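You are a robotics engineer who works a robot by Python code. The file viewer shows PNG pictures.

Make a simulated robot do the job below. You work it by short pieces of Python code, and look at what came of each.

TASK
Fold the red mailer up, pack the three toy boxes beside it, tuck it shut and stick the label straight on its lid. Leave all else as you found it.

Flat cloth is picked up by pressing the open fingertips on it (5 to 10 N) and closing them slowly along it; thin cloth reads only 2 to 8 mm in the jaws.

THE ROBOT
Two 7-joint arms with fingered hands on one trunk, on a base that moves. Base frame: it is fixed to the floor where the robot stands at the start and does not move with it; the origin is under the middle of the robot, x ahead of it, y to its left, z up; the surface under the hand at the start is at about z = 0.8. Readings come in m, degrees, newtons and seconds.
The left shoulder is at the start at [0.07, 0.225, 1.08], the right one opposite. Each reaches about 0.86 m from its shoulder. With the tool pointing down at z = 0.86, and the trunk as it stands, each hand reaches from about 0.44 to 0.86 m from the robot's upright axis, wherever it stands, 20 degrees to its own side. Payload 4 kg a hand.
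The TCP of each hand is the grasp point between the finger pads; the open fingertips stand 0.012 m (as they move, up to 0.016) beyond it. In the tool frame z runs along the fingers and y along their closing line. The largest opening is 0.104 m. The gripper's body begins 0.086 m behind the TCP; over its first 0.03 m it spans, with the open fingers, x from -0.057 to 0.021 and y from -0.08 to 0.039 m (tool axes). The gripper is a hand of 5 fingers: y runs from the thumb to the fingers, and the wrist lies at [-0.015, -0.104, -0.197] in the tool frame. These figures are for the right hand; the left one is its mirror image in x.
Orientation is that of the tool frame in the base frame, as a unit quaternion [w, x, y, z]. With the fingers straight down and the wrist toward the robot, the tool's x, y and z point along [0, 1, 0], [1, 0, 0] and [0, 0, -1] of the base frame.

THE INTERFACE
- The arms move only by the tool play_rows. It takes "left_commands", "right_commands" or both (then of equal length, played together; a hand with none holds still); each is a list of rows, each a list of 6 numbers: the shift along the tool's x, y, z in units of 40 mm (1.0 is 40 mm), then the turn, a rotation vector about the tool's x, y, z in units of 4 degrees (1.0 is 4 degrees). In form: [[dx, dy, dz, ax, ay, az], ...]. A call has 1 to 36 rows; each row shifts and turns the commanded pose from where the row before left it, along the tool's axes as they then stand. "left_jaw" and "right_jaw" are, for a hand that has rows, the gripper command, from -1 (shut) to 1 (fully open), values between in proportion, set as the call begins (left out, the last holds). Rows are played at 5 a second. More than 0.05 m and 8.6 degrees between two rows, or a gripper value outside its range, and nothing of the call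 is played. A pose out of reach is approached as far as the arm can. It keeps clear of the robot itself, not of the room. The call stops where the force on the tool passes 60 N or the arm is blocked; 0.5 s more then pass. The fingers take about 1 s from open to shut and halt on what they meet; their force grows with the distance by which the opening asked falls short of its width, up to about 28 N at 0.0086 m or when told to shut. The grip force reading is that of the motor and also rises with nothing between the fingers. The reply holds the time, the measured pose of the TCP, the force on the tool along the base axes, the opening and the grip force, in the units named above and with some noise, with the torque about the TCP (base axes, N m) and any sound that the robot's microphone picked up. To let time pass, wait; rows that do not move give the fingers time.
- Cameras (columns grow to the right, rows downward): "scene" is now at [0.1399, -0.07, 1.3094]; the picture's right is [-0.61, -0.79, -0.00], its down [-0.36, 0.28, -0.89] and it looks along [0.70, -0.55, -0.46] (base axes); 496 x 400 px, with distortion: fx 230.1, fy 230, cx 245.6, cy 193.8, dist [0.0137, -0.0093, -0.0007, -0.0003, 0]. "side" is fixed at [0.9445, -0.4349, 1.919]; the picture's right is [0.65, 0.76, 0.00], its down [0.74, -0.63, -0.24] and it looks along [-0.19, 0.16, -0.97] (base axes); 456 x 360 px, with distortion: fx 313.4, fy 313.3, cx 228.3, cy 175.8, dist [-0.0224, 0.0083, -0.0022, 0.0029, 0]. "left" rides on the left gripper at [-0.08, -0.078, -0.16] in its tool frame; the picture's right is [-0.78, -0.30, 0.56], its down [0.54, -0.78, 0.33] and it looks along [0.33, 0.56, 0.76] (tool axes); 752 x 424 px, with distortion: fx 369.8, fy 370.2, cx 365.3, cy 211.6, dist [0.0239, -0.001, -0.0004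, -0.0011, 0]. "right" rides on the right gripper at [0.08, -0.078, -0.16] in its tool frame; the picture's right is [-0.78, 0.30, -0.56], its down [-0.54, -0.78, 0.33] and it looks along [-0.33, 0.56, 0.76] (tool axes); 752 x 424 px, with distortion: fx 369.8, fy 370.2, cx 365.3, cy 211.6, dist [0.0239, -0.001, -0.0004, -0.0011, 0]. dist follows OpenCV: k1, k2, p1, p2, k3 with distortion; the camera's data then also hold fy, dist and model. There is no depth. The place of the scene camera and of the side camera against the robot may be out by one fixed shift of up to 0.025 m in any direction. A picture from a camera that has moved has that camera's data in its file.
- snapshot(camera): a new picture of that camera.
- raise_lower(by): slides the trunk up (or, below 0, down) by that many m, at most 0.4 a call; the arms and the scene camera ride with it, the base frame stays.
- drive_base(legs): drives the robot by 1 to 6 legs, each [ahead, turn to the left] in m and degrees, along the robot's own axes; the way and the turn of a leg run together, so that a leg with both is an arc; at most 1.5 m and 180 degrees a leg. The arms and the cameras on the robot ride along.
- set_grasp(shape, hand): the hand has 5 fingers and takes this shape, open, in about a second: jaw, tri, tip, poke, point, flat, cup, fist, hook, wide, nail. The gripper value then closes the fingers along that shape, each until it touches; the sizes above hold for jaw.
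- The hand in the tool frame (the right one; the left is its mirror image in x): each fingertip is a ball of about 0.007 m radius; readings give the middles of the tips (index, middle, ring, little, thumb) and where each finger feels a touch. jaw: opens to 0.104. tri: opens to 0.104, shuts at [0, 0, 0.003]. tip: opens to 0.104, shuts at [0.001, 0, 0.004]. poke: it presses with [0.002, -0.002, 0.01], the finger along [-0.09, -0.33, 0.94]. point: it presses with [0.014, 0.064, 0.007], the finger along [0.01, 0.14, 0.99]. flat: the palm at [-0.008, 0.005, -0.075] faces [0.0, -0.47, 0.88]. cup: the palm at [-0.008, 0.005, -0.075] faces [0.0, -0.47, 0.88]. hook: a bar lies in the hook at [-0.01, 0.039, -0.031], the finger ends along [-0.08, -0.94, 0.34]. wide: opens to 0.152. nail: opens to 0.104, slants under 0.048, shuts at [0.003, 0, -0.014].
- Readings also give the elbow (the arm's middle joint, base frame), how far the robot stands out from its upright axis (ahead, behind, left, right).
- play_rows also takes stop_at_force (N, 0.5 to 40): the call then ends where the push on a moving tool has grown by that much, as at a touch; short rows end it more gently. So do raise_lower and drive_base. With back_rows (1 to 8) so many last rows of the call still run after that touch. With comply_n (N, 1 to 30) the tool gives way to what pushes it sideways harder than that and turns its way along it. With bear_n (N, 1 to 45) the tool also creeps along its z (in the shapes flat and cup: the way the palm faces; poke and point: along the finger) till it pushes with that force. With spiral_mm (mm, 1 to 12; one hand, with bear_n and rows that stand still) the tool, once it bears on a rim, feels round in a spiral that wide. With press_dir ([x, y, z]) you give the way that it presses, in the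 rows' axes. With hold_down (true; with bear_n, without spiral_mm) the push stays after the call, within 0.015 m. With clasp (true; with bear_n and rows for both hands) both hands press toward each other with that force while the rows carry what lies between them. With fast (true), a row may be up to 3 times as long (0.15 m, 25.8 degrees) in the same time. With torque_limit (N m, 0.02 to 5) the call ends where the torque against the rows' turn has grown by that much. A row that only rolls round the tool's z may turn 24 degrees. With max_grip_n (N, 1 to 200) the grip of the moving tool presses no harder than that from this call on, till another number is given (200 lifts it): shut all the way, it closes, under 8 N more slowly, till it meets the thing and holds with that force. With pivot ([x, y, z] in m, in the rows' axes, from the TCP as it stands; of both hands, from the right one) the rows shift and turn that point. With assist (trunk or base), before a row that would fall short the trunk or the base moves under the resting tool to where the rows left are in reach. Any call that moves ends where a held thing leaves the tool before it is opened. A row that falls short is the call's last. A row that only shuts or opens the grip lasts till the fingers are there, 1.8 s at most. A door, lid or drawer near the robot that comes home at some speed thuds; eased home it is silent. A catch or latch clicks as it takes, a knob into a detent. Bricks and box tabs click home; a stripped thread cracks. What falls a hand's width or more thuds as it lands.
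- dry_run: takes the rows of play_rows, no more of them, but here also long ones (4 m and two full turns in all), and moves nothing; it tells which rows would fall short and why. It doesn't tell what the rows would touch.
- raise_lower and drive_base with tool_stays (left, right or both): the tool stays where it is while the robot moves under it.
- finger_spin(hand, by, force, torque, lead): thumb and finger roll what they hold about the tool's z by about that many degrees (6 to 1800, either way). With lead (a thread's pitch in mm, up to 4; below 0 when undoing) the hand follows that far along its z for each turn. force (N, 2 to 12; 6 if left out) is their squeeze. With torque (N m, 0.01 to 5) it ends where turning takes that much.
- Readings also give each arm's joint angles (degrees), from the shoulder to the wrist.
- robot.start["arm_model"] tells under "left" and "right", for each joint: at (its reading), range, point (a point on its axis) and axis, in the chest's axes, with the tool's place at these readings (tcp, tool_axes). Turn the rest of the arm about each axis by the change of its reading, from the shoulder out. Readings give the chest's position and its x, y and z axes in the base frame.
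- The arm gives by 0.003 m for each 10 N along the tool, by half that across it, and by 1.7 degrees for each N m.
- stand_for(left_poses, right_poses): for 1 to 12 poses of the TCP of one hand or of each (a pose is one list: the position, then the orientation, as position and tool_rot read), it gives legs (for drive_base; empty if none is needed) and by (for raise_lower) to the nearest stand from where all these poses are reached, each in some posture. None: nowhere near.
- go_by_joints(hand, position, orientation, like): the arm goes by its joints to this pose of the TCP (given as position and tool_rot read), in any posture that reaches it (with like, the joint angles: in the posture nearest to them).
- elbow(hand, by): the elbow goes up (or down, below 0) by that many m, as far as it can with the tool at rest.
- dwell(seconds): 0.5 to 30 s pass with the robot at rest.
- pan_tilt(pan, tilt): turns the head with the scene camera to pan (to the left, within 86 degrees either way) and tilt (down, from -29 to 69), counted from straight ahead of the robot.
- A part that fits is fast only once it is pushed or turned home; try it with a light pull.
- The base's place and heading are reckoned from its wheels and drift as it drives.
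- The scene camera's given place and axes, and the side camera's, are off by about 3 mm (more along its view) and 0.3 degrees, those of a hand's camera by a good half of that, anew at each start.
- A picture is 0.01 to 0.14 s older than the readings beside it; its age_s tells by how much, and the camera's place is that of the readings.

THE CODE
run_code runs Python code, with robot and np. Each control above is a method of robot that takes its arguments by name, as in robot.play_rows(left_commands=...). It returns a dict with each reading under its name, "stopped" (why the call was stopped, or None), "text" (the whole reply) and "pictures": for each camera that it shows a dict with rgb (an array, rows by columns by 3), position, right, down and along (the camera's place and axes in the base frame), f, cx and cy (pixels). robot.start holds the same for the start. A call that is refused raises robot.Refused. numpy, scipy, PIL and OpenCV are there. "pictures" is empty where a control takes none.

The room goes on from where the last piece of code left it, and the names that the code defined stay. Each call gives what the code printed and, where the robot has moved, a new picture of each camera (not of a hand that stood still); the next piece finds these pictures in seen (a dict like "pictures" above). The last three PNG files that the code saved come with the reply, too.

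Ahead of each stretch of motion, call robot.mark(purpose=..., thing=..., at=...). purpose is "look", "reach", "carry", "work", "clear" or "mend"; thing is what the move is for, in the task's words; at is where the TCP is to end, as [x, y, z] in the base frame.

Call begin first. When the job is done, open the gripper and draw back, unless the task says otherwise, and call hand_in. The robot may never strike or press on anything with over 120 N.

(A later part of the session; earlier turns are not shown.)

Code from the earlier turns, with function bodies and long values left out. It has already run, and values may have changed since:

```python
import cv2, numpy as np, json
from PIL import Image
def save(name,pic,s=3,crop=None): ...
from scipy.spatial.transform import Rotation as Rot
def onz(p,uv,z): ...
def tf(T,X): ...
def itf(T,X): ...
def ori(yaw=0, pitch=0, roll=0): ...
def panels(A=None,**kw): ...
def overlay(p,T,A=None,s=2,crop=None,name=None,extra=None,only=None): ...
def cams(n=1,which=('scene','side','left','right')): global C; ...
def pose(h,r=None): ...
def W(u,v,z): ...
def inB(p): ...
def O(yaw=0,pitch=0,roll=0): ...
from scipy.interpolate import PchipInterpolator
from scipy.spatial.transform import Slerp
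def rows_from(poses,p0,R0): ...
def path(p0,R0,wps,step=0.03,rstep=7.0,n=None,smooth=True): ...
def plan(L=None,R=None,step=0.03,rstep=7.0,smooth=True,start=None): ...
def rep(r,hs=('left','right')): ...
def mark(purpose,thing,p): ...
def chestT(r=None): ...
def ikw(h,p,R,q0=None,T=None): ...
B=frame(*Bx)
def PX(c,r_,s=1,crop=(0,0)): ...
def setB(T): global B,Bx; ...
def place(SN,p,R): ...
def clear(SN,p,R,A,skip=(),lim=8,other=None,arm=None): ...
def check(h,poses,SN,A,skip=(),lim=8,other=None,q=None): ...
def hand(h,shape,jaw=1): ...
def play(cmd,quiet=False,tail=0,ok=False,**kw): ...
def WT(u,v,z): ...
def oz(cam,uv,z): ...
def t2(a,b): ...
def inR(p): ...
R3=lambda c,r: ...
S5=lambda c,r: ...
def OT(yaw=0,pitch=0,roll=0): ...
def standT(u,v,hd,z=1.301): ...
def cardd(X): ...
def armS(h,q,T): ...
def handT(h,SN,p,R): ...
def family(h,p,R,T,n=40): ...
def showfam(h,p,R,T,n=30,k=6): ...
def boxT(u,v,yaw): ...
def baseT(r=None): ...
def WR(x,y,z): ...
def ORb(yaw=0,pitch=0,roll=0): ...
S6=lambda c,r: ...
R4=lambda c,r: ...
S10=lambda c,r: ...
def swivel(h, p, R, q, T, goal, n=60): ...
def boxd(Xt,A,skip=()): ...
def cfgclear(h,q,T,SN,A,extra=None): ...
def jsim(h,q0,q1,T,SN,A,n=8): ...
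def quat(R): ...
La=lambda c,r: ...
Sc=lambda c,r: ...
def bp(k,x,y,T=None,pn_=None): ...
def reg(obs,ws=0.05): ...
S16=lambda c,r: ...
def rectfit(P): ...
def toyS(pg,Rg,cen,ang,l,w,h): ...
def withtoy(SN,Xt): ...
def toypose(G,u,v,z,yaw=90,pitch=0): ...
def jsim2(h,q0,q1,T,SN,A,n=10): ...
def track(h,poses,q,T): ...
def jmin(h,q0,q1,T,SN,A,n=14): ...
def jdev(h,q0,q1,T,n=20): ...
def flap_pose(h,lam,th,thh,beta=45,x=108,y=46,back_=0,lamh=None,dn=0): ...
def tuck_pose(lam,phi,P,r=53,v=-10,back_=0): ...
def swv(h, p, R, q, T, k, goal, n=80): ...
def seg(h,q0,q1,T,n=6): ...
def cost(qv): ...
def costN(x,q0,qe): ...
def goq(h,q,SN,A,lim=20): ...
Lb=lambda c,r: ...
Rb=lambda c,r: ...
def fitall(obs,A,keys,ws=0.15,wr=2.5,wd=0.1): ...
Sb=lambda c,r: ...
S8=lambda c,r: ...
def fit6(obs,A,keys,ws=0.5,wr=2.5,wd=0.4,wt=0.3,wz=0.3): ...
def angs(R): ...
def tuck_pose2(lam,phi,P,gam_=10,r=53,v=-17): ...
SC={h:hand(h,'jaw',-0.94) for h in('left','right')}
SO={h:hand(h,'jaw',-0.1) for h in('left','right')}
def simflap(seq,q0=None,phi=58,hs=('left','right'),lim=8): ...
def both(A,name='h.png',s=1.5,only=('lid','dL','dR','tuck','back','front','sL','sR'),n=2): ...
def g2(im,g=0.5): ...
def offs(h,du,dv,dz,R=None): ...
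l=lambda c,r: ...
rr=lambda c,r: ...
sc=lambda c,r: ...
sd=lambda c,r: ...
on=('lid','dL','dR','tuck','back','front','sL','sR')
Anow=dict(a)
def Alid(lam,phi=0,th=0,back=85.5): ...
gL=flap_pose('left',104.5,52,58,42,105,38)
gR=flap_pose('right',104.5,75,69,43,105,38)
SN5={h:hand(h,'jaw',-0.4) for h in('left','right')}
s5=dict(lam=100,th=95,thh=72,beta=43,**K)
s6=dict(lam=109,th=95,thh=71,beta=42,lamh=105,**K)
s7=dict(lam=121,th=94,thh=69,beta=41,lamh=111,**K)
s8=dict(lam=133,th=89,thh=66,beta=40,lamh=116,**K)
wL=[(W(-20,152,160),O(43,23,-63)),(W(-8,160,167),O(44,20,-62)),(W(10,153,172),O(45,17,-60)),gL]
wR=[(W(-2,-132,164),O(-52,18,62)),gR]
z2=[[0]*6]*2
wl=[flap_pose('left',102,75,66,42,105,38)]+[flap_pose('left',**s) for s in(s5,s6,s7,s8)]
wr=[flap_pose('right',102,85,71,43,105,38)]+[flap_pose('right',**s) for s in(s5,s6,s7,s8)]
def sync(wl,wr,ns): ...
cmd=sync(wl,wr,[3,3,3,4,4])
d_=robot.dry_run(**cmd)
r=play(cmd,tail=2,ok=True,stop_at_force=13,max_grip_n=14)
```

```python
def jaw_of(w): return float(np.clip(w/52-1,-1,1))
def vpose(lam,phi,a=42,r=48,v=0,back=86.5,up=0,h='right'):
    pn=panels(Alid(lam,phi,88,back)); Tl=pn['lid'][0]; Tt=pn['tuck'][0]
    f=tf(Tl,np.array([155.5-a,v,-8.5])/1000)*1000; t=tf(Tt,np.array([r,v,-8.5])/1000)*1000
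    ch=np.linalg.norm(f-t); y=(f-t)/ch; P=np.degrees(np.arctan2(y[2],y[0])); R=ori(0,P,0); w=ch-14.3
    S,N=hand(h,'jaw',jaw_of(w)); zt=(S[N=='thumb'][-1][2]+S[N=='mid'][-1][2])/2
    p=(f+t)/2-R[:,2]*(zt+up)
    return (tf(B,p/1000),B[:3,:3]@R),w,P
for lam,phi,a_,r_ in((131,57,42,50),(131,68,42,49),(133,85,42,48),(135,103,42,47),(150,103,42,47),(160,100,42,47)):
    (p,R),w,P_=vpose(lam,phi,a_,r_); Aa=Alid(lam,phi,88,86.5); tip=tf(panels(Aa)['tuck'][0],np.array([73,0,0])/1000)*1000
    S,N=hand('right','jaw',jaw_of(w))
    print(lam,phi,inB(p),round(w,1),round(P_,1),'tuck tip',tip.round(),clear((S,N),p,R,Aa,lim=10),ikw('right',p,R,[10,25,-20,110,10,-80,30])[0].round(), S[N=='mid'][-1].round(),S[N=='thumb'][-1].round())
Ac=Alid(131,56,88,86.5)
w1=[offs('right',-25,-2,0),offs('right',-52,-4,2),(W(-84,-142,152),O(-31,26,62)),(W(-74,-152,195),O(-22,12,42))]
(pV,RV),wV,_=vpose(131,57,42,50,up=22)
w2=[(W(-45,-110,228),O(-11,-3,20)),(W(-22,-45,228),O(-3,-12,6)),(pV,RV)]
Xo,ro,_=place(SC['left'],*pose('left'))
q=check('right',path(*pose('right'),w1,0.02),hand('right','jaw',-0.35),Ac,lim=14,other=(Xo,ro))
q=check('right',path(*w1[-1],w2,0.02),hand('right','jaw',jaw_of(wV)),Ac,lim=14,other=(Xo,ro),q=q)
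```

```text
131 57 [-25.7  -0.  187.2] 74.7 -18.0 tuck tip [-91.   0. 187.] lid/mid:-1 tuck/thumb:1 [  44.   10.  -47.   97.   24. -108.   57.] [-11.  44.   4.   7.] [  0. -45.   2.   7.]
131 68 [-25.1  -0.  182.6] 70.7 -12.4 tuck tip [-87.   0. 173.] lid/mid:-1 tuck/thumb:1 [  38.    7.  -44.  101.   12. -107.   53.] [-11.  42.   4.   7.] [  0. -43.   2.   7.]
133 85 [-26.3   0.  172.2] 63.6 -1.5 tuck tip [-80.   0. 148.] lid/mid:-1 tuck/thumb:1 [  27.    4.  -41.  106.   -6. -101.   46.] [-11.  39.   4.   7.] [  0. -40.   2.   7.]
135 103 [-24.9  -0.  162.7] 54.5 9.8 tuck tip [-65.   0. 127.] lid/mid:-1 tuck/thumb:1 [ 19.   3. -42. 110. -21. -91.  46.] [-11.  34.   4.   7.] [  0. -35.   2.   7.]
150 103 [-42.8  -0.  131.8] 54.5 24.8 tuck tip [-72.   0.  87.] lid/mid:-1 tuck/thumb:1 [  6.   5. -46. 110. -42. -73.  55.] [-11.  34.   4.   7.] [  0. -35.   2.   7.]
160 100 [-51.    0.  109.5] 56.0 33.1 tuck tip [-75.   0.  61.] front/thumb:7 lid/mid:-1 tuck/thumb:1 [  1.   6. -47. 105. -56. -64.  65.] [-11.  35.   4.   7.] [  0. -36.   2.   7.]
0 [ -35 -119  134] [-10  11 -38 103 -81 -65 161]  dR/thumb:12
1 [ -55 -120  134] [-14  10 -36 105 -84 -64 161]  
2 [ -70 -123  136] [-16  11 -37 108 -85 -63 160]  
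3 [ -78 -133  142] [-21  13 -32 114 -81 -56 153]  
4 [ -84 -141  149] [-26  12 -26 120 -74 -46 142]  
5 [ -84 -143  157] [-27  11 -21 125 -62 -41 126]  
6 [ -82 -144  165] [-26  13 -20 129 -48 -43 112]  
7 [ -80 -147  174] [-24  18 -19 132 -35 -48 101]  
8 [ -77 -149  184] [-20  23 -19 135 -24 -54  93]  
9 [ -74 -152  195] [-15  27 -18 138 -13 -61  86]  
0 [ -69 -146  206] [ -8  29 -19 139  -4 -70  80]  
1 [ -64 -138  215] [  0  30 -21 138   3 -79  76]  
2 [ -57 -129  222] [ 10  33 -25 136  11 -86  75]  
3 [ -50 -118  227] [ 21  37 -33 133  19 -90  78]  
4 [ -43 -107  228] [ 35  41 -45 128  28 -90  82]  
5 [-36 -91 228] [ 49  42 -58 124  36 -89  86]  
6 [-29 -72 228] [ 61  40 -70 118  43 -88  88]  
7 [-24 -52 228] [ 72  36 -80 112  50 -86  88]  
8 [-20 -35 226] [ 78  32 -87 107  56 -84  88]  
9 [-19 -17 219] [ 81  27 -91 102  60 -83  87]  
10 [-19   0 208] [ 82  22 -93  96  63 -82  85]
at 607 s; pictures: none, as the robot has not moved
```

```python
cmd=plan(R=w1,step=0.022,rstep=8)
d_=robot.dry_run(**cmd); print(d_['text'][:200]); assert 'every row' in d_['text']
mark('reach','mailer lid and tuck flap',pV)
cmd['right_commands']=[[0]*6]*2+cmd['right_commands']
r=play(cmd,right_jaw=-0.35,ok=True); rep(r,('left',))
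both(Ac)
overlay(C['side'],B,Ac,7,(80,110,235,225),'d.png',only=on)
```

```text
every row is in reach
right fingertips at the last pose, as now bent (base frame): [[0.399, -0.431, 0.996], [0.386, -0.432, 0.985], [0.372, -0.432, 0.976], [0.352, -0.438, 0.975], [0.392, -0.418, 0.99
t 611.4 stopped: None base [0.1753, 0.0042, -41.8] chest z 1.3045
  > left_touch: [[-0.0091, 0.0016, 0.0066], [0.0098, -0.0041, 0.0042], -, -, [-0.0002, -0.0064, 0.0018]]
  > right joints allow a turn about the tool's z of: [80.0, -70.0]
  > stops so far: 1, the hardest at 64 N
  right tcp [ -73.6 -150.   193.4] F [0.5 0.3 0.8] w 0.0358 g 0.0 idx [ -48.5 -155.3  197.9] thumb [ -93.4 -136.2  187.3] q [  7  54 -47 137 -16 -69 121] elb [-367. -505.  299.]
t 611.4 stopped: None base [0.1753, 0.0042, -41.8] chest z 1.3045
  > left_touch: [[-0.0091, 0.0016, 0.0066], [0.0098, -0.0041, 0.0042], -, -, [-0.0002, -0.0064, 0.0018]]
  > right joints allow a turn about the tool's z of: [80.0, -70.0]
  > stops so far: 1, the hardest at 64 N
  left tcp [-17.4 116.2 131.2] F [-0.3 -1.1  2.2] w 0.0 g 14.1 idx [ -8.9 117.  138.5] thumb [-17.9 105.9 129.4] q [  8  20 -53  98 -66 -61 163] elb [-464.  294.  193.]
at 611 s; pictures: scene, right, side, h.png, d.png
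```

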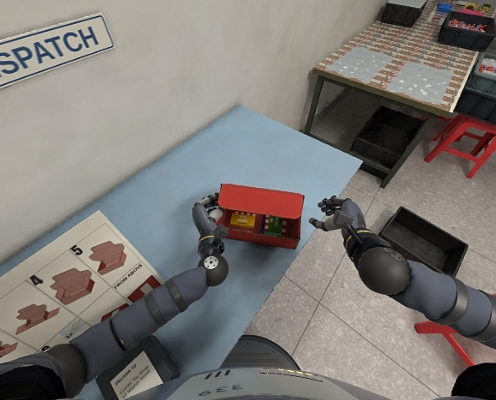

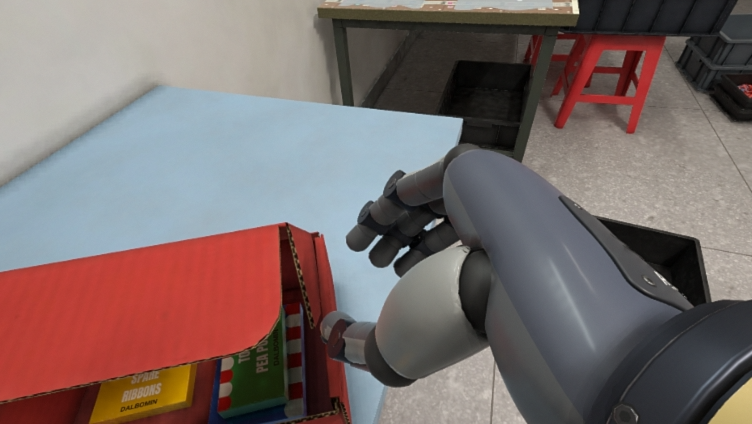

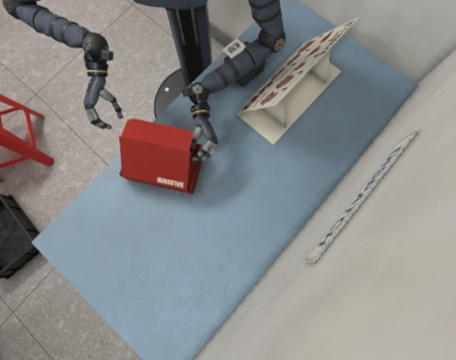

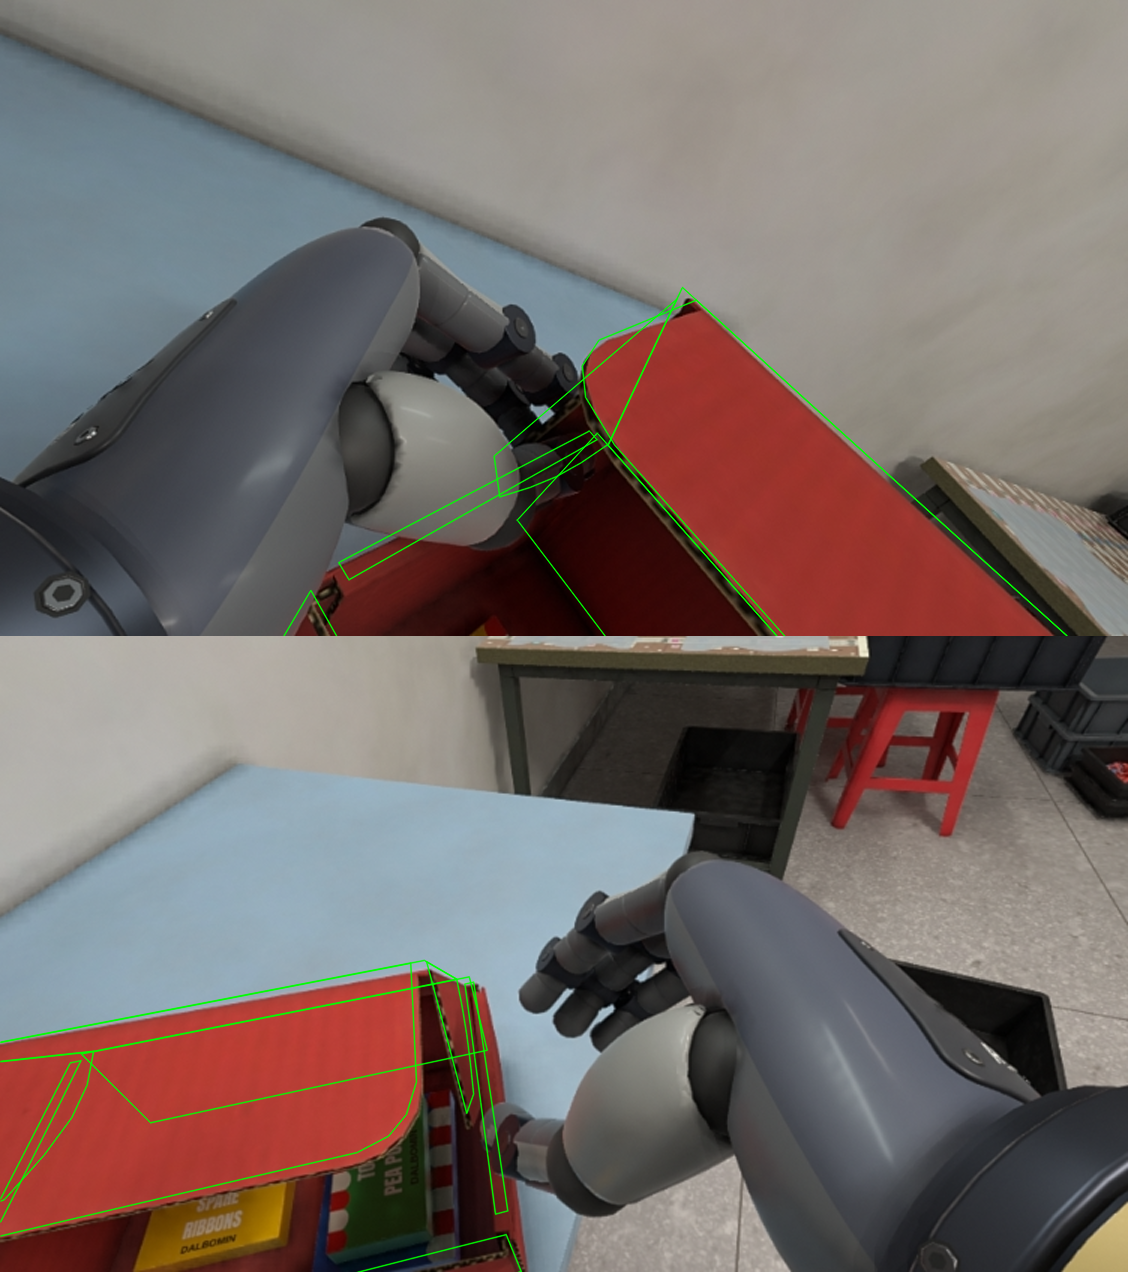

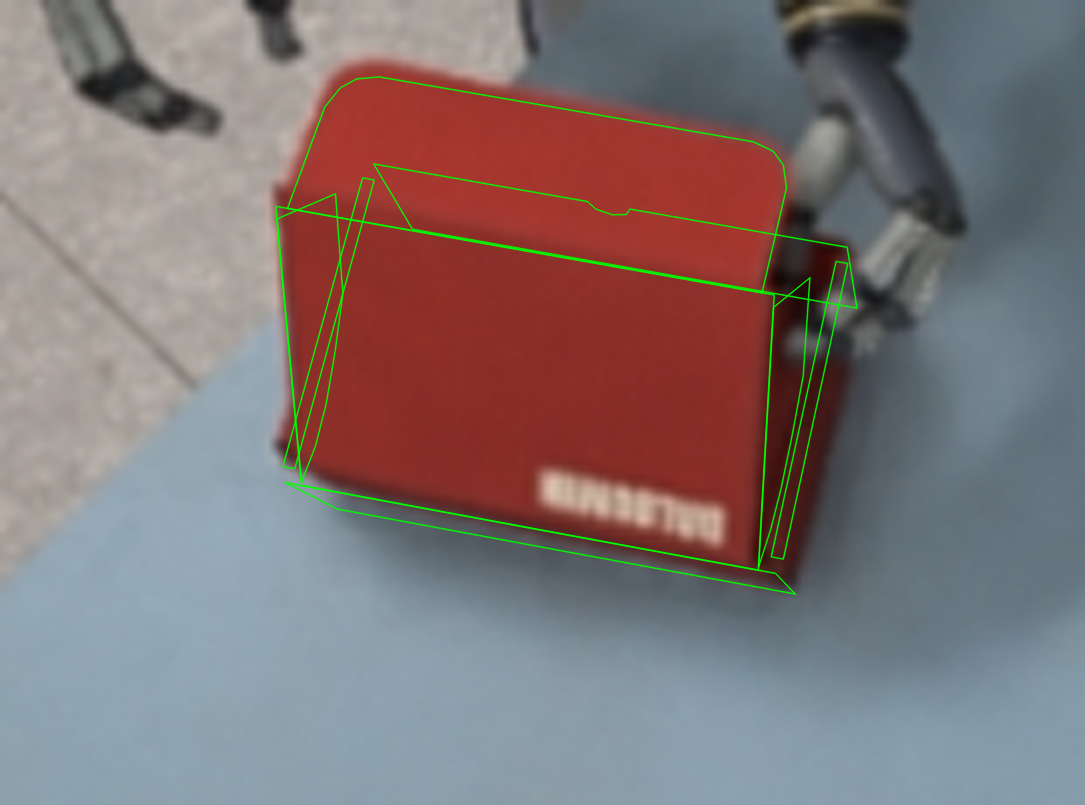

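```python
cams(5)
save('s.png',g2(C['scene']['rgb'],0.7),9,(195,170,325,260)); save('d.png',g2(C['side']['rgb'],0.8),9,(105,108,225,205))
a_=cv2.resize(g2(C['left']['rgb'],0.7)[180:424,180:580],None,fx=3,fy=3,interpolation=cv2.INTER_CUBIC); b_=cv2.resize(g2(C['right']['rgb'],0.7)[205:424,0:400],None,fx=3,fy=3,interpolation=cv2.INTER_CUBIC)
Image.fromarray(np.vstack([a_,b_])).save('h.png'); print(a_.shape)
```

```text
(732, 1200, 3)
at 611 s; pictures: s.png, d.png, h.png
```

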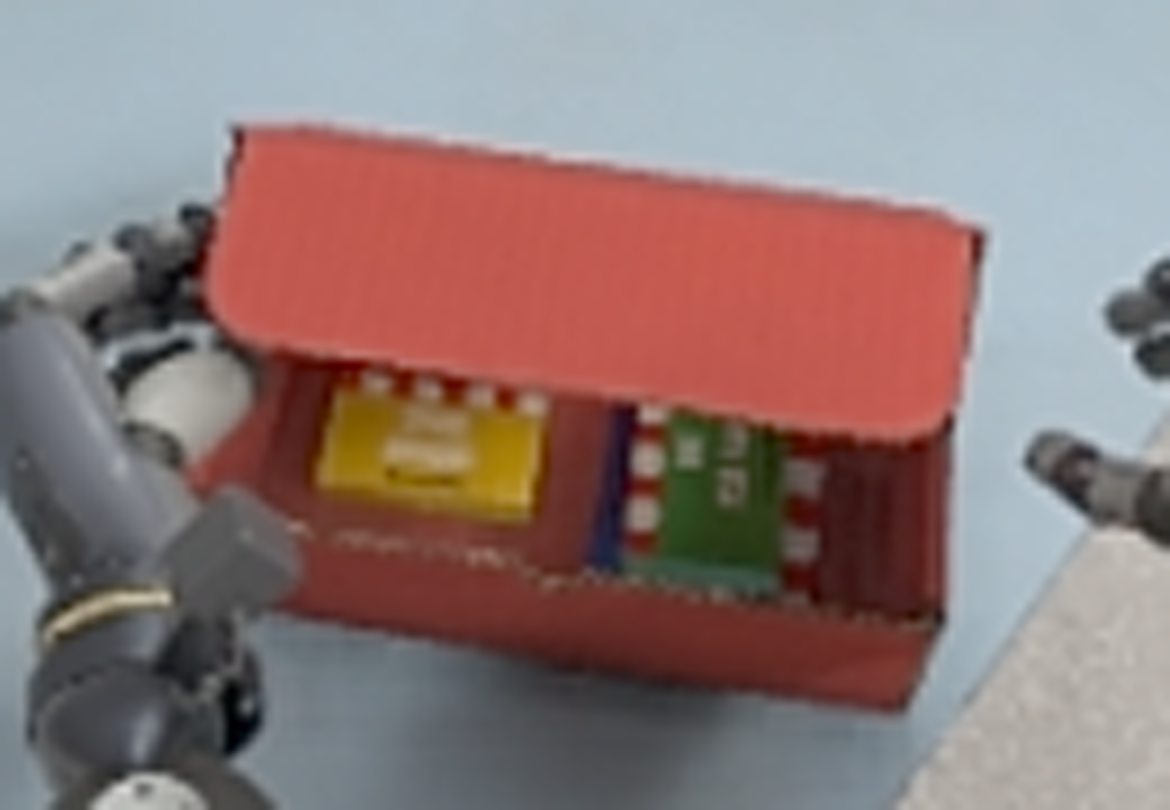

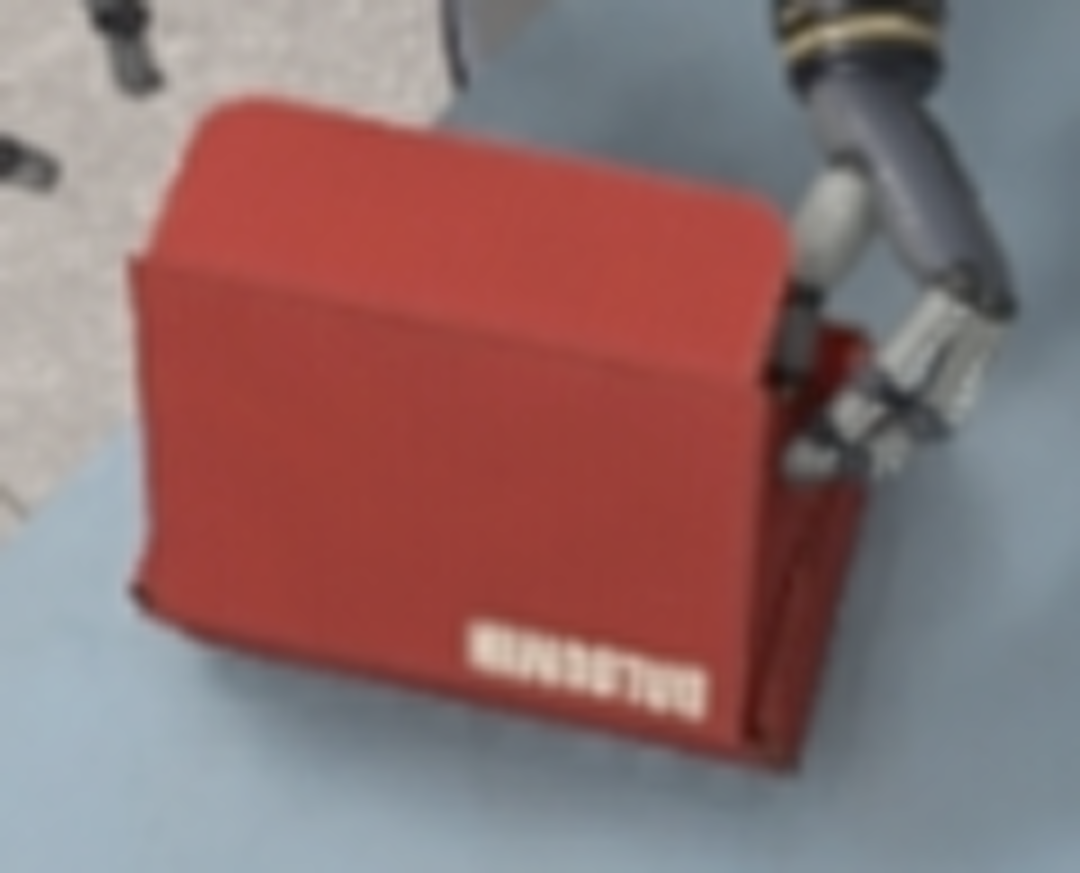

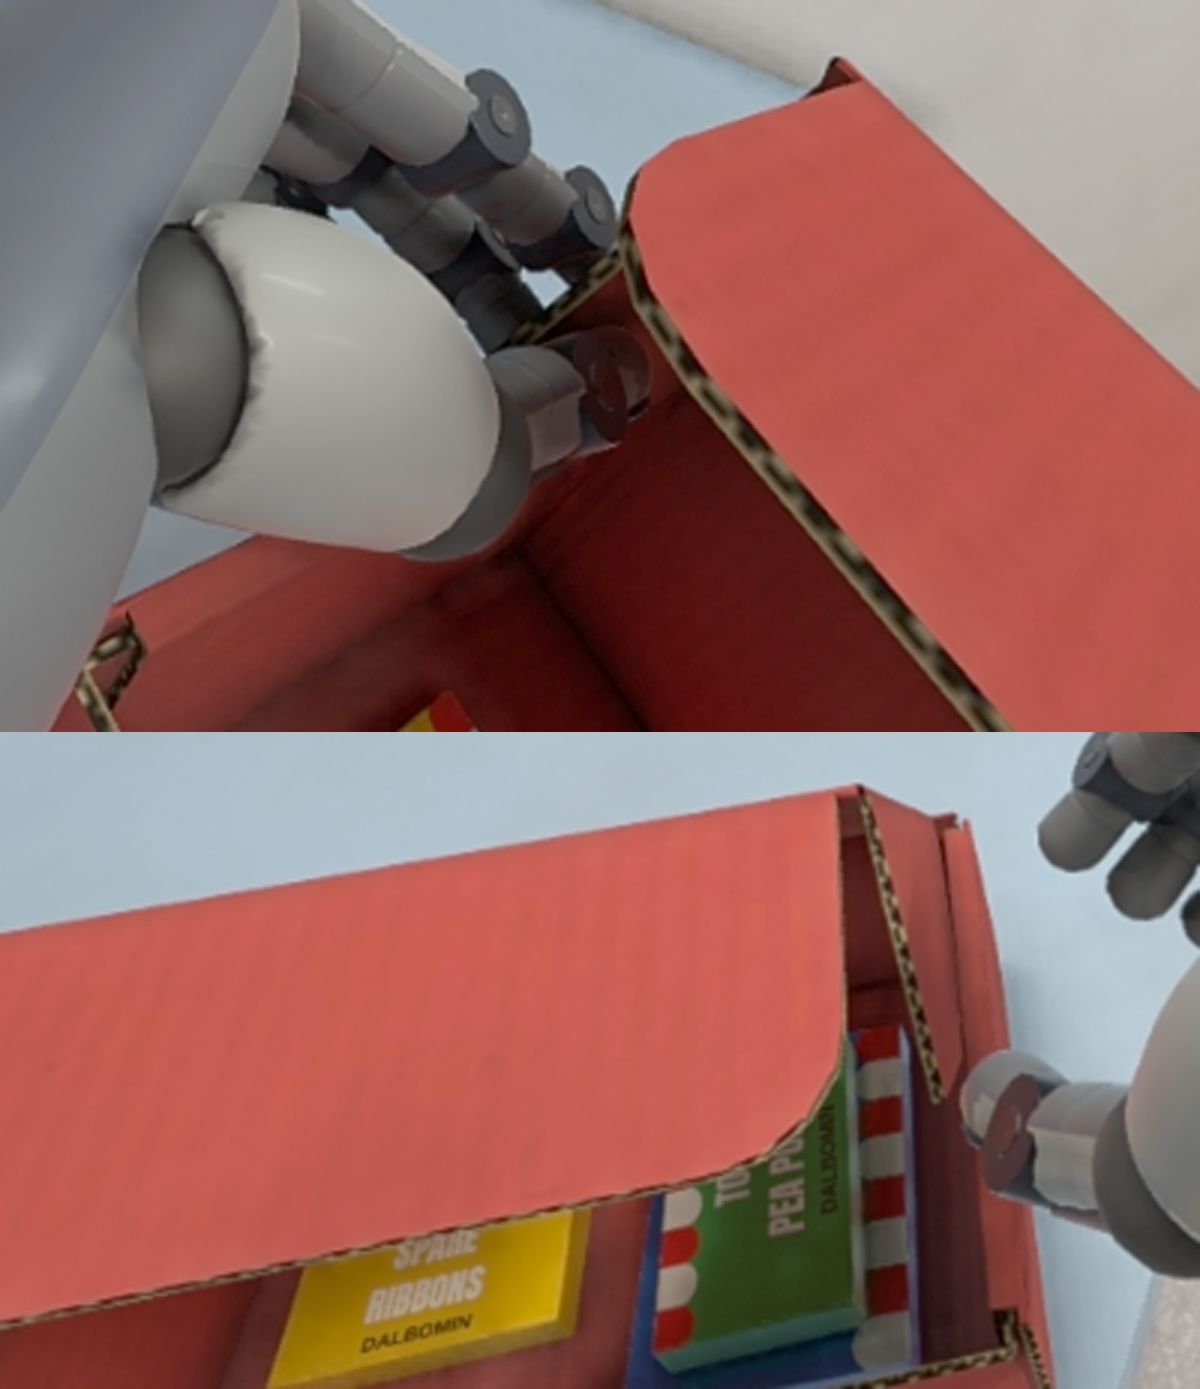

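```python
l=lambda c,r:PX(c,r,3,(180,180)); rr=lambda c,r:PX(c,r-732,3,(0,205)); sc=lambda c,r:PX(c,r,9,(195,170)); sd=lambda c,r:PX(c,r,9,(105,108))
obs=[('left','lid',155.5,114.5,l(836,62)),('left','front',-77.5,123,l(84,672)),('left','tuck',73,88,l(690,375)),
('right','lid',155.5,-114.5,rr(861,790)),('right','dR',126,-68,rr(938,1100)),('right','front',-77.5,-123,rr(1012,1350)),('right','back',78.5,-123,rr(954,817)),('right','tuck',73,-88,rr(765,1160)),
('scene','lid',155.5,114.5,sc(235,127)),('scene','lid',155.5,-114.5,sc(984,233)),('scene','front',0,-123,sc(905,708)),('scene','front',-77.5,-123,sc(940,622)),
('side','lid',155.5,-114.5,sd(131,260)),('side','lid',155.5,114.5,sd(764,385)),('side','back',0,123,sd(796,770)),('side','front',-77.5,123,sd(866,331)),('side','back',78.5,-123,sd(135,592))]
a,P,T,z=fitall(obs,Ac,['back','lid','tuck','dR','front'])
i1=overlay(P['left'],T,a,3,(180,180,580,424),only=on); i2=overlay(P['right'],T,a,3,(0,205,400,424),only=on)
Image.fromarray(np.vstack([i1,i2]).astype(np.uint8)).save('h.png')
for nm,uv,zz in(('green front right top',rr(853,1298),58),('green front right top',rr(853,1298),66),('green front right bottom',rr(860,1328),33),('blue back right',rr(905,1028),33),('blue visible front right',rr(918,1362),33)):
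    print(nm,zz,(itf(T,onz(P['right'],uv,0.801+zz/1000))*1000).round())
```

```text
{'back': 86.9, 'lid': 43.1, 'tuck': 57.3, 'dR': 88.9, 'front': 83.8} shift [-0.3 -2.9 -1.3] dz -5.0 L [ 0.41 -0.26  0.02] R [-0.37 -0.02  0.08] scene [ 0.3 -1.1 -0.9] side [ 5.6 -5.8]
[ -0.7   0.2  -0.2  -0.8   0.6   0.5   0.8  -1.7  -0.3  -2.2   2.2  -0.1
   0.1   0.6 -13.9   3.3   0.5   0.4   0.4  -0.8  -0.7  -0.3  -0.3   0.6
   0.   -0.    0.1   0.1  -0.8  -0.2  -0.1  -1.    0.6   2. ]
Traceback (most recent call last):
  File "code311", line 10, in <module>
    print(nm,zz,(itf(T,onz(P['right'],uv,0.801+zz/1000))*1000).round())
                       ~~~^^^^^^^^^^^^^^^^^^^^^^^^^^^^^
  File "code2", line 21, in onz
    d=ray(p,uv); o=np.asarray(p['position']); return o+d*(z-o[2])/d[2]
  File "code2", line 18, in ray
    n=cv2.undistortPoints(np.array([[uv]],float),K(p),np.asarray(p['dist'],float))[0,0]
                                                 ~^^^
TypeError: 'dict' object is not callable
at 611 s; pictures: h.png
```

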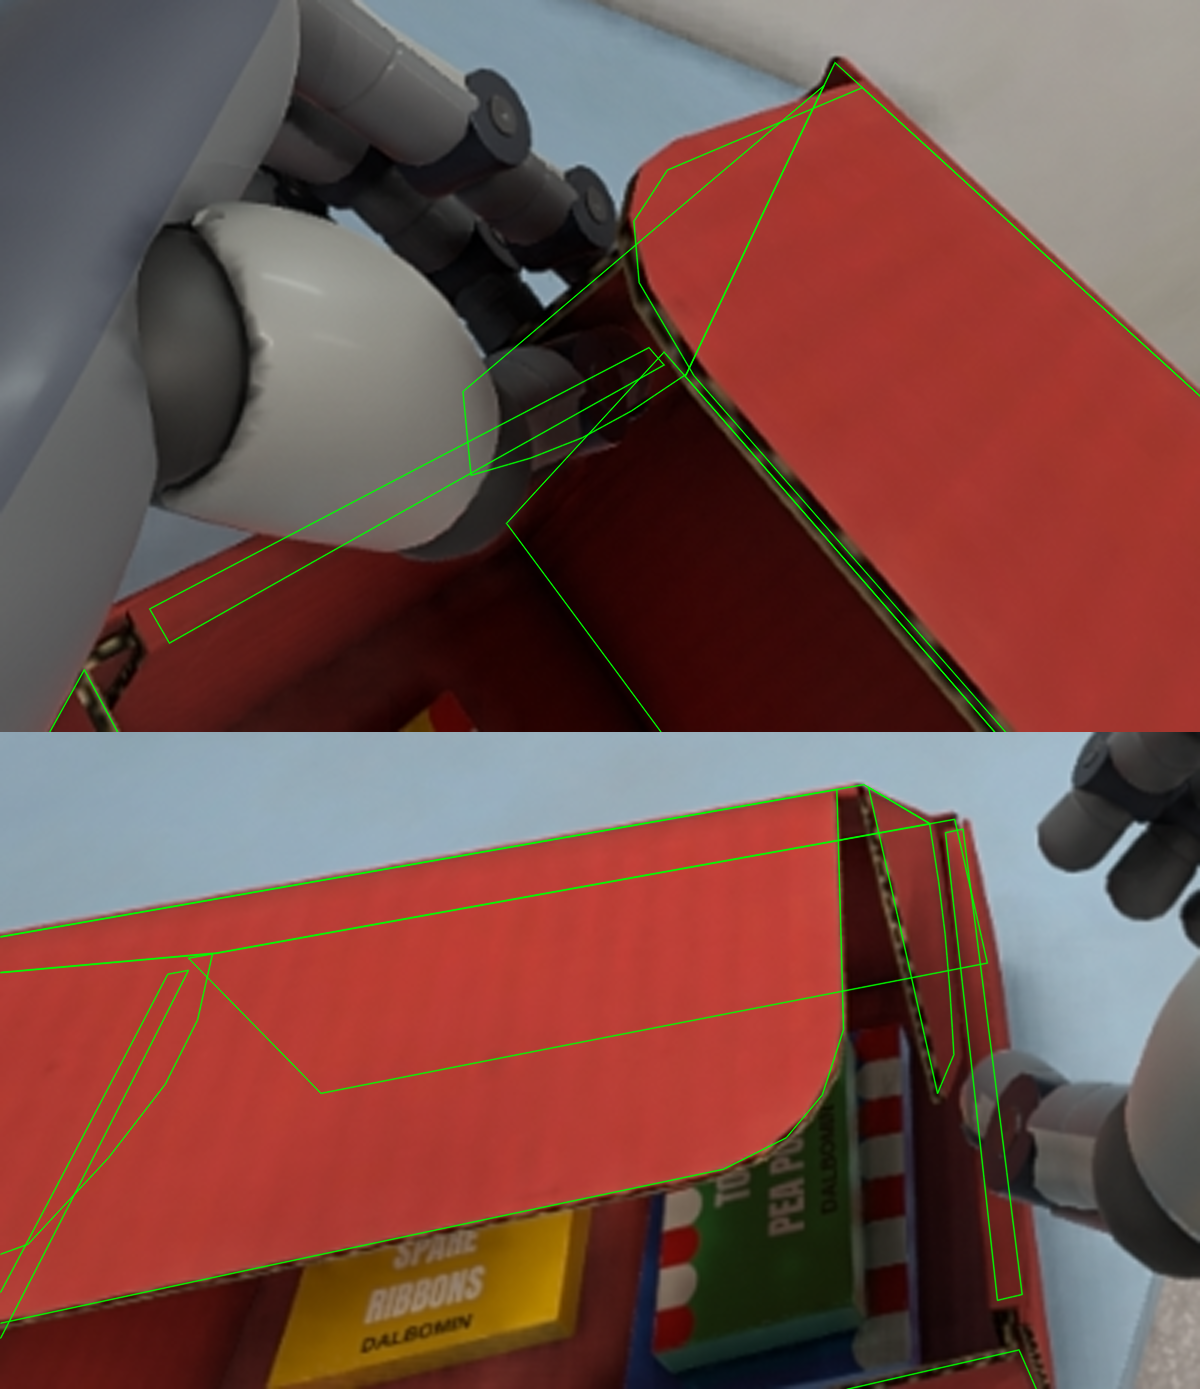

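```python
def K(p): return np.array([[p['f'],0,p['cx']],[0,p.get('fy',p['f']),p['cy']],[0,0,1.]])
obs2=[o for o in obs if o[1]!='tuck']
a,P,T,z=fitall(obs2,Ac,['back','lid','dR','front'],wd=0.4,ws=0.3)
a6,P6,T6,z6=fit6(obs2,Ac,['back','lid','dR','front'])
for k,x,y in (('lid',155.5,114.5),('lid',155.5,-114.5),('lid',155.5,0),('front',-77.5,123),('front',-77.5,-123)):
    print(k,inB(tf(T@panels(a)[k][0],np.array([x,y,0])/1000)),inB(tf(T6@panels(a6)[k][0],np.array([x,y,0])/1000)))
for nm,uv,zz in(('green front right top',rr(853,1298),58),('green front right top',rr(853,1298),66),('green front right bottom',rr(860,1328),33),('blue back right',rr(905,1028),33),('blue visible front right',rr(918,1362),33)):
    print(nm,zz,(itf(T,onz(P['right'],uv,0.801+zz/1000))*1000).round())
```

```text
{'back': 86.5, 'lid': 44.0, 'dR': 88.1, 'front': 85.9} shift [-4.8 -3.8 -1.6] dz -1.6 L [ 0.24 -0.6   0.12] R [-0.29  0.36  0.02] scene [-1.6  0.1 -0.8] side [ 0.9 -2.6]
[ 0.2 -0.  -0.3 -0.3 -0.1 -0.2  0.2  0.7  0.5 -0.3 -0.3 -0.2  0.3  0.4
  0.7 -0.3 -0.7  0.2 -0.2  0.1 -0.  -0.3  0.1  0.3 -1.   0.1 -0.2 -0.1
  0.2  1.9]
{'back': 86.8, 'lid': 43.6, 'dR': 88.1, 'front': 85.7} shift [-4.5 -4.2 -1.6] dz -2.1 roll,pitch [-0.1 -0. ] L [ 0.24 -0.4   0.16] R [-0.31  0.39  0.04] scene [-1.4  0.1 -0.6] side [ 1.  -2.7]
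[ 0.1  0.  -0.2 -0.3 -0.3 -0.4  0.1  0.6  0.6 -0.2 -0.1 -0.1  0.3  0.6
  0.7 -0.2 -0.5  0.3 -0.   0.3  0.  -0.4  0.2  0.4 -1.1  0.1 -0.2 -0.1
  0.2  1.8]
lid [-18.7 111.2 196. ] [-18.8 111.3 195.4]
lid [ -25.3 -117.7  196. ] [ -25.3 -117.6  195.9]
lid [-22.   -3.3 196. ] [-22.   -3.2 195.7]
front [-85.8 121.6  76.7] [-85.8 121.4  75.8]
front [ -92.9 -124.3   76.7] [ -92.8 -124.5   76.4]
green front right top 58 [-58. -83.  60.]
green front right top 66 [-61. -84.  68.]
green front right bottom 33 [-56. -79.  35.]
blue back right 33 [ 35. -96.  35.]
blue visible front right 33 [-68. -94.  35.]
at 611 s; pictures: none, as the robot has not moved
```

```python
setB(T); Ac=dict(a); Ac.update(tuck=56,dL=88)
def vp(lam,phi,a_=38,r_=50,up=0,v=0):
    (p,R),w,P_=vpose(lam,phi,a_,r_,v=v,up=up); return (p-np.array([0,0,0.0015]),R),w
V0,w0=vp(130.5,66,38,51); Vpre,_=vp(130.5,66,38,51,up=26)
w2=[(W(-52,-112,226),O(-12,0,22)),(W(-28,-45,228),O(-3,-8,6)),Vpre]
Xo,ro,_=place(SC['left'],*pose('left'))
print(w0,inB(V0[0]),angs(V0[1]))
q=check('right',path(*pose('right'),w2+[V0],0.02),hand('right','jaw',jaw_of(w0)),Ac,lim=14,other=(Xo,ro))
print('left thumb vs tuck',[(ph,clear(SC['left'],*pose('left'),dict(Ac,tuck=ph),skip=('dL',),lim=15)) for ph in(56,62,68)])
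cmd=plan(R=w2+[V0],step=0.022,rstep=8); d_=robot.dry_run(**cmd); print(d_['text'][:300])
```

```text
69.89876519908475 [-26.7  -0.  184.2] [-0. -0.  0.]
0 [ -63 -142  205] [  6  49 -39 139  -5 -73 106]  
1 [ -60 -134  215] [ 11  46 -37 139   4 -79  96]  
2 [ -56 -124  222] [ 19  44 -39 137  12 -85  90]  
3 [ -52 -113  226] [ 29  44 -45 135  20 -89  89]  
4 [-47 -99 227] [ 41  44 -55 131  26 -91  91]  
5 [-40 -81 228] [ 53  42 -66 126  33 -91  93]  
6 [-33 -62 228] [ 65  39 -76 121  41 -90  94]  
7 [-28 -44 228] [ 74  35 -85 115  48 -88  94]  
8 [-23 -23 224] [ 79  30 -90 110  52 -86  94]  
9 [-21  -5 216] [ 82  25 -93 105  54 -85  93]  
10 [-23   1 204] [ 81  23 -95 103  55 -84  93]  tuck/thumb:10
11 [-27   0 184] [ 79  23 -95 103  52 -84  93]  lid/mid:-2 tuck/thumb:-8
left thumb vs tuck [(56, 'oL/lit:14 sL/lit:14'), (62, 'oL/lit:14 sL/lit:14'), (68, 'tuck/thumb:12 oL/lit:14 sL/lit:14')]
every row is in reach
right fingertips at the last pose, as now bent (base frame): [[0.549, -0.376, 0.975], [0.536, -0.386, 0.976], [0.524, -0.397, 0.979], [0.515, -0.41, 0.99], [0.515, -0.342, 0.986]]
at 611 s; pictures: scene, side
```

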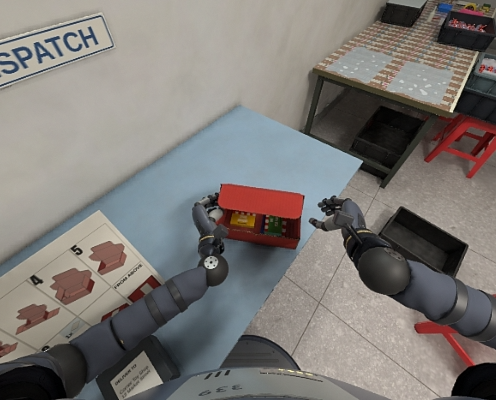

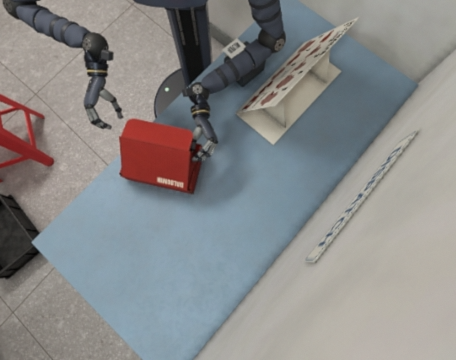

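```python
V0,w0=vp(130.5,72,38,51); Vpre,_=vp(130.5,72,38,51,up=28)
w2=[(W(-52,-112,226),O(-12,0,22)),(W(-30,-45,228),O(-3,-6,6)),Vpre]
cmd=plan(R=w2,step=0.024,rstep=8); c2=plan(R=[V0],step=0.008,start={'right':Vpre})
cmd['right_commands']+=c2['right_commands']
mark('reach','mailer lid and tuck flap',V0[0])
r=play(cmd,tail=2,right_jaw=jaw_of(w0),max_grip_n=20,ok=True); rep(r,('left',)); print(inB(V0[0]),w0,r['right_fingertips'])
Ac['tuck']=72
both(Ac)
```

```text
t 614.9 stopped: None base [0.1754, 0.0042, -41.8] chest z 1.3042
  > left_mean force: [-0.82, 0.1, 2.49]
  > left_touch: [[-0.0068, 0.0009, 0.0061], [0.01, -0.0038, 0.004], -, -, [0.001, -0.0052, 0.0019]]
  > right_mean force: [0.28, -0.28, 1.73]
  > right_touch: [[0.0061, 0.0381, 0.0084], -, -, -, [-0.0008, -0.0394, 0.0097]]
  > right joints allow a turn about the tool's z of: [100.0, -230.0]
  > stops so far: 1, the hardest at 64 N
  right tcp [-26.3  -2.8 180.8] F [ 1.  -0.5  2.1] w 0.073 g 5.2 idx [ 14.8   2.7 169.1] thumb [-67.5  -2.8 182.7] q [  51   19  -65  105   27 -101   74] elb [-161. -311.  310.]
t 614.9 stopped: None base [0.1754, 0.0042, -41.8] chest z 1.3042
  > left_mean force: [-0.82, 0.1, 2.49]
  > left_touch: [[-0.0068, 0.0009, 0.0061], [0.01, -0.0038, 0.004], -, -, [0.001, -0.0052, 0.0019]]
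  > right_mean force: [0.28, -0.28, 1.73]
  > right_touch: [[0.0061, 0.0381, 0.0084], -, -, -, [-0.0008, -0.0394, 0.0097]]
  > right joints allow a turn about the tool's z of: [100.0, -230.0]
  > stops so far: 1, the hardest at 64 N
  left tcp [-16.4 119.5 131. ] F [-0.9 -1.2  2.7] w 0.0 g 14.4 idx [ -9.6 120.7 136.5] thumb [-17.3 109.6 129. ] q [  8  20 -53  98 -66 -61 163] elb [-467.  292.  192.]
[-26.4  -0.  181.5] 68.05013918424599 [[0.0056, 0.0423, 0.0058], [-0.0115, 0.041, 0.0028], [-0.0264, 0.041, 0.0003], [-0.0424, 0.0426, -0.0123], [-0.0001, -0.0411, 0.0039]]
at 615 s; pictures: scene, right, side, h.png
```

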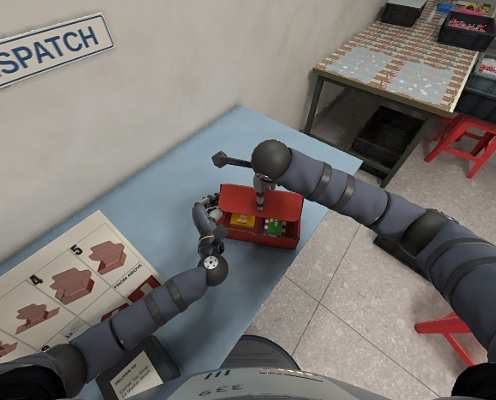

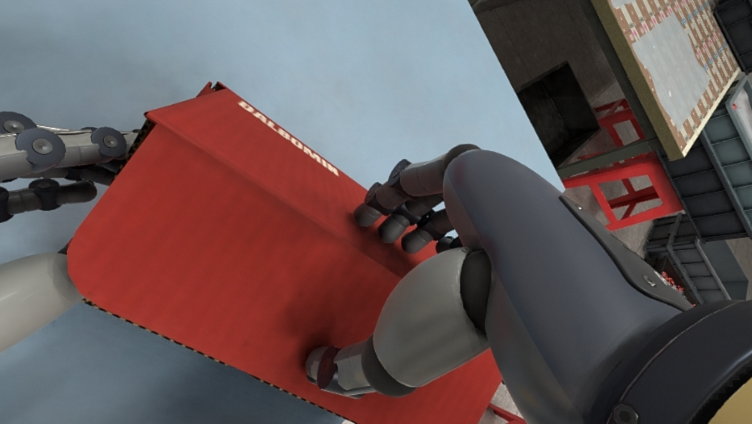

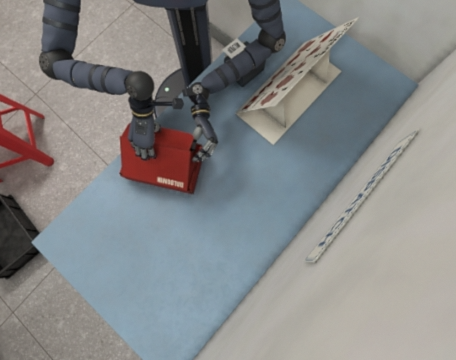

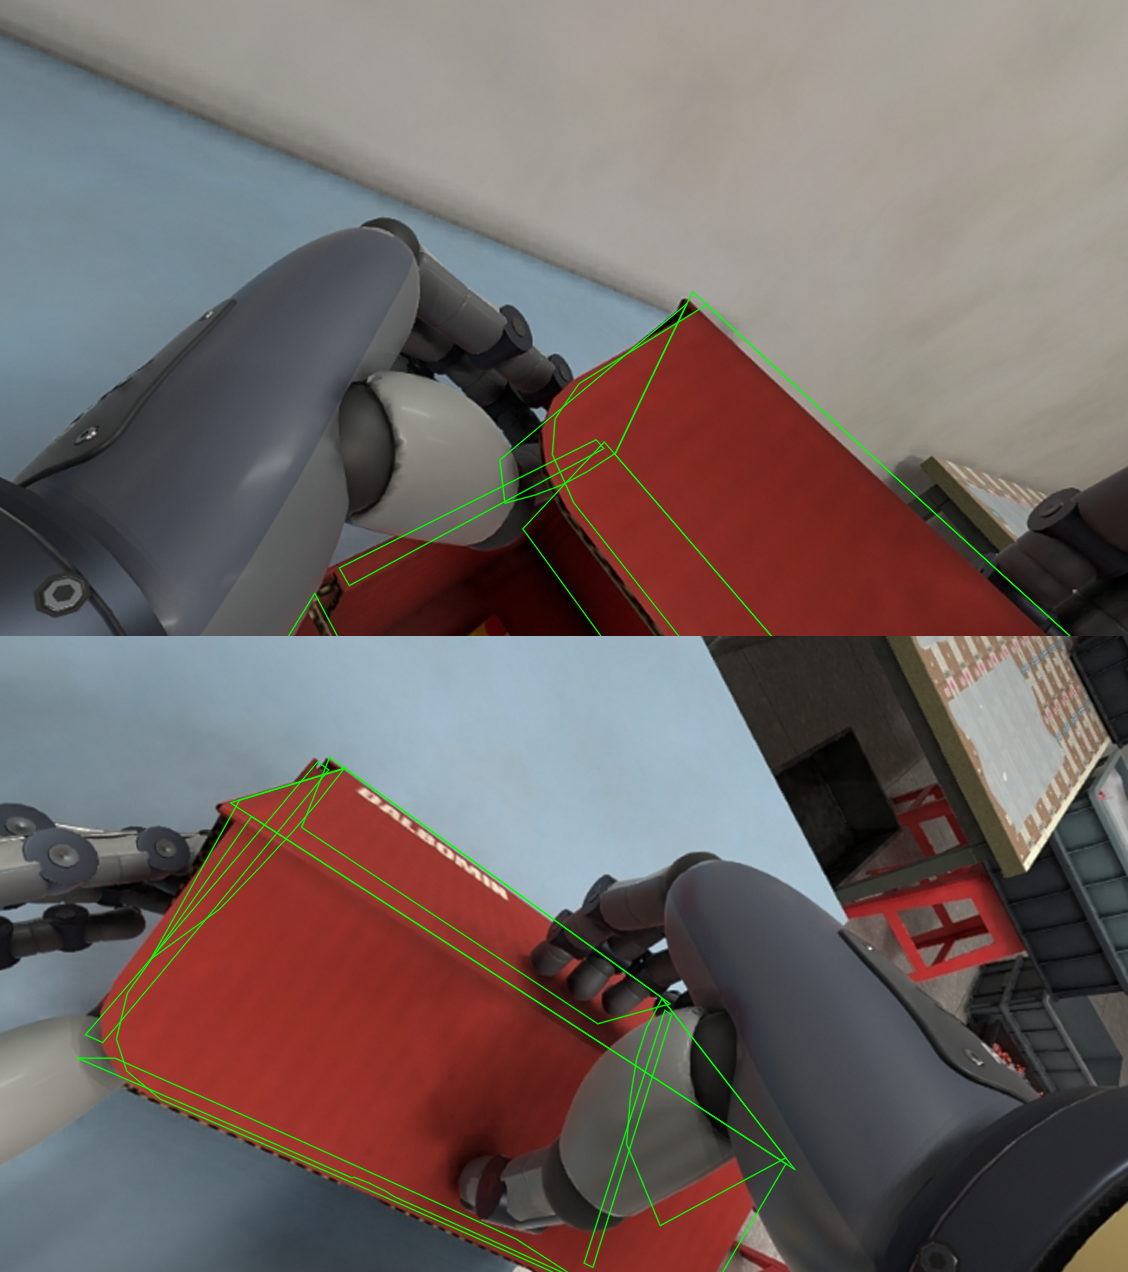

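```python
Ach=dict(Ac,tuck=75,lid=Ac['lid']+1)
Xo,ro,_=place(hand('right','jaw',jaw_of(w0)),*pose('right'))
wl=[offs('left',-22,3,-3),offs('left',-50,6,-4),offs('left',-72,26,0,O(34,30,-66)),(W(-100,190,150),O(30,25,-55))]
for j in(-0.5,-0.35):
    print(j,clear(hand('left','jaw',j),*pose('left'),Ach,lim=14))
check('left',path(*pose('left'),wl,0.015),hand('left','jaw',-0.45),Ach,lim=14,other=(Xo,ro))
# what the left camera would see from there
def camat(h,p,R):
    c=dict(C[h]); p0,R0=pose(h); M=R@R0.T; c['position']=p+M@(np.array(c['position'])-p0)
    for k in('right','down','along'): c[k]=M@np.array(c[k])
    return c
c=camat('left',*wl[-1]); c['rgb']=np.asarray(C['left']['rgb'])//2
overlay(c,B,Alid(152,103,88,86.5),1.3,name='h.png',only=on); print(inB(c['position']))
```

```text
-0.5 tuck/thumb:4 dL/thumb:7
-0.35 tuck/thumb:4 dL/thumb:10
0 [-31 122 129] [ -5  11 -36 100 -77 -47 158]  tuck/thumb:14 dL/thumb:7
1 [-45 123 128] [-10   7 -32 101 -81 -42 157]  dL/thumb:7
2 [-60 123 127] [-13   8 -31 103 -83 -42 158]  
3 [-72 130 127] [-16   8 -28 106 -82 -37 155]  
4 [-83 140 129] [-21   5 -21 110 -77 -27 146]  
5 [-92 150 132] [-25   1 -14 113 -63 -18 126]  
6 [-97 162 137] [-25   5 -13 117 -48 -20 113]  
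7 [-100  175  143] [-24  11 -14 120 -37 -23 104]  
8 [-100  190  150] [-22  17 -13 122 -27 -27  98]  
[-241.   161.5  280.6]
at 615 s; pictures: h.png
```

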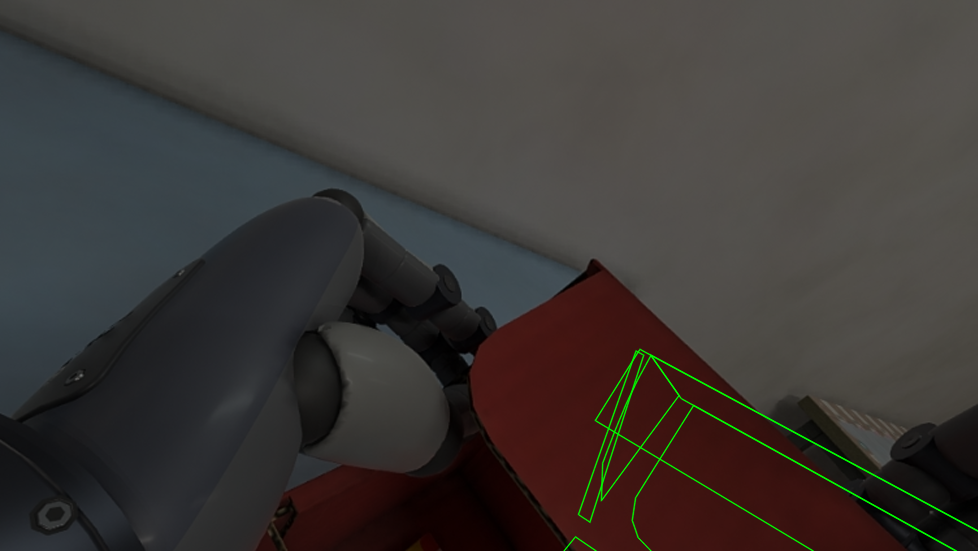

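```python
ims=[]
for pp,oo in(((-115,190,135),(15,15,-45)),((-120,195,140),(0,15,-35)),((-130,190,135),(10,5,-40)),((-140,180,130),(20,10,-50))):
    c=camat('left',W(*pp),O(*oo)); c['rgb']=np.asarray(C['left']['rgb'])//2
    ims.append(overlay(c,B,Alid(152,103,88,86.5),0.8,only=on)); q,e1,e2=ikw('left',W(*pp),O(*oo),[-10,20,-20,120,-20,-50,80]); print(inB(c['position']),q.round(),cfgclear('left',q,chestT(),SO['left'],Ach))
Image.fromarray(np.vstack([np.hstack(ims[:2]),np.hstack(ims[2:])]).astype(np.uint8)).save('h.png')
```

```text
[-235.7  197.   287.1] [-14.  44. -20. 121.  11. -27.  77.] tcp [  5. 375. 135.] elb [-45. 880. 263.] box 80/idx card 14/palm
[-234.8  206.   296.4] [ -1.  59. -32. 120.  27. -24.  64.] tcp [  7. 382. 140.] elb [ 30. 872. 322.] box 79/idx card 13/palm
[-224.6  210.   303.5] [ -2.  57. -30. 121.  34. -29.  65.] tcp [ -2. 388. 135.] elb [ 24. 873. 315.] box 80/idx card 14/palm
[-256.4  199.7  284.3] [-19.  43. -18. 123.  11. -24.  80.] tcp [-16. 392. 130.] elb [-63. 898. 266.] box 80/idx card 3/palm
at 615 s; pictures: h.png
```

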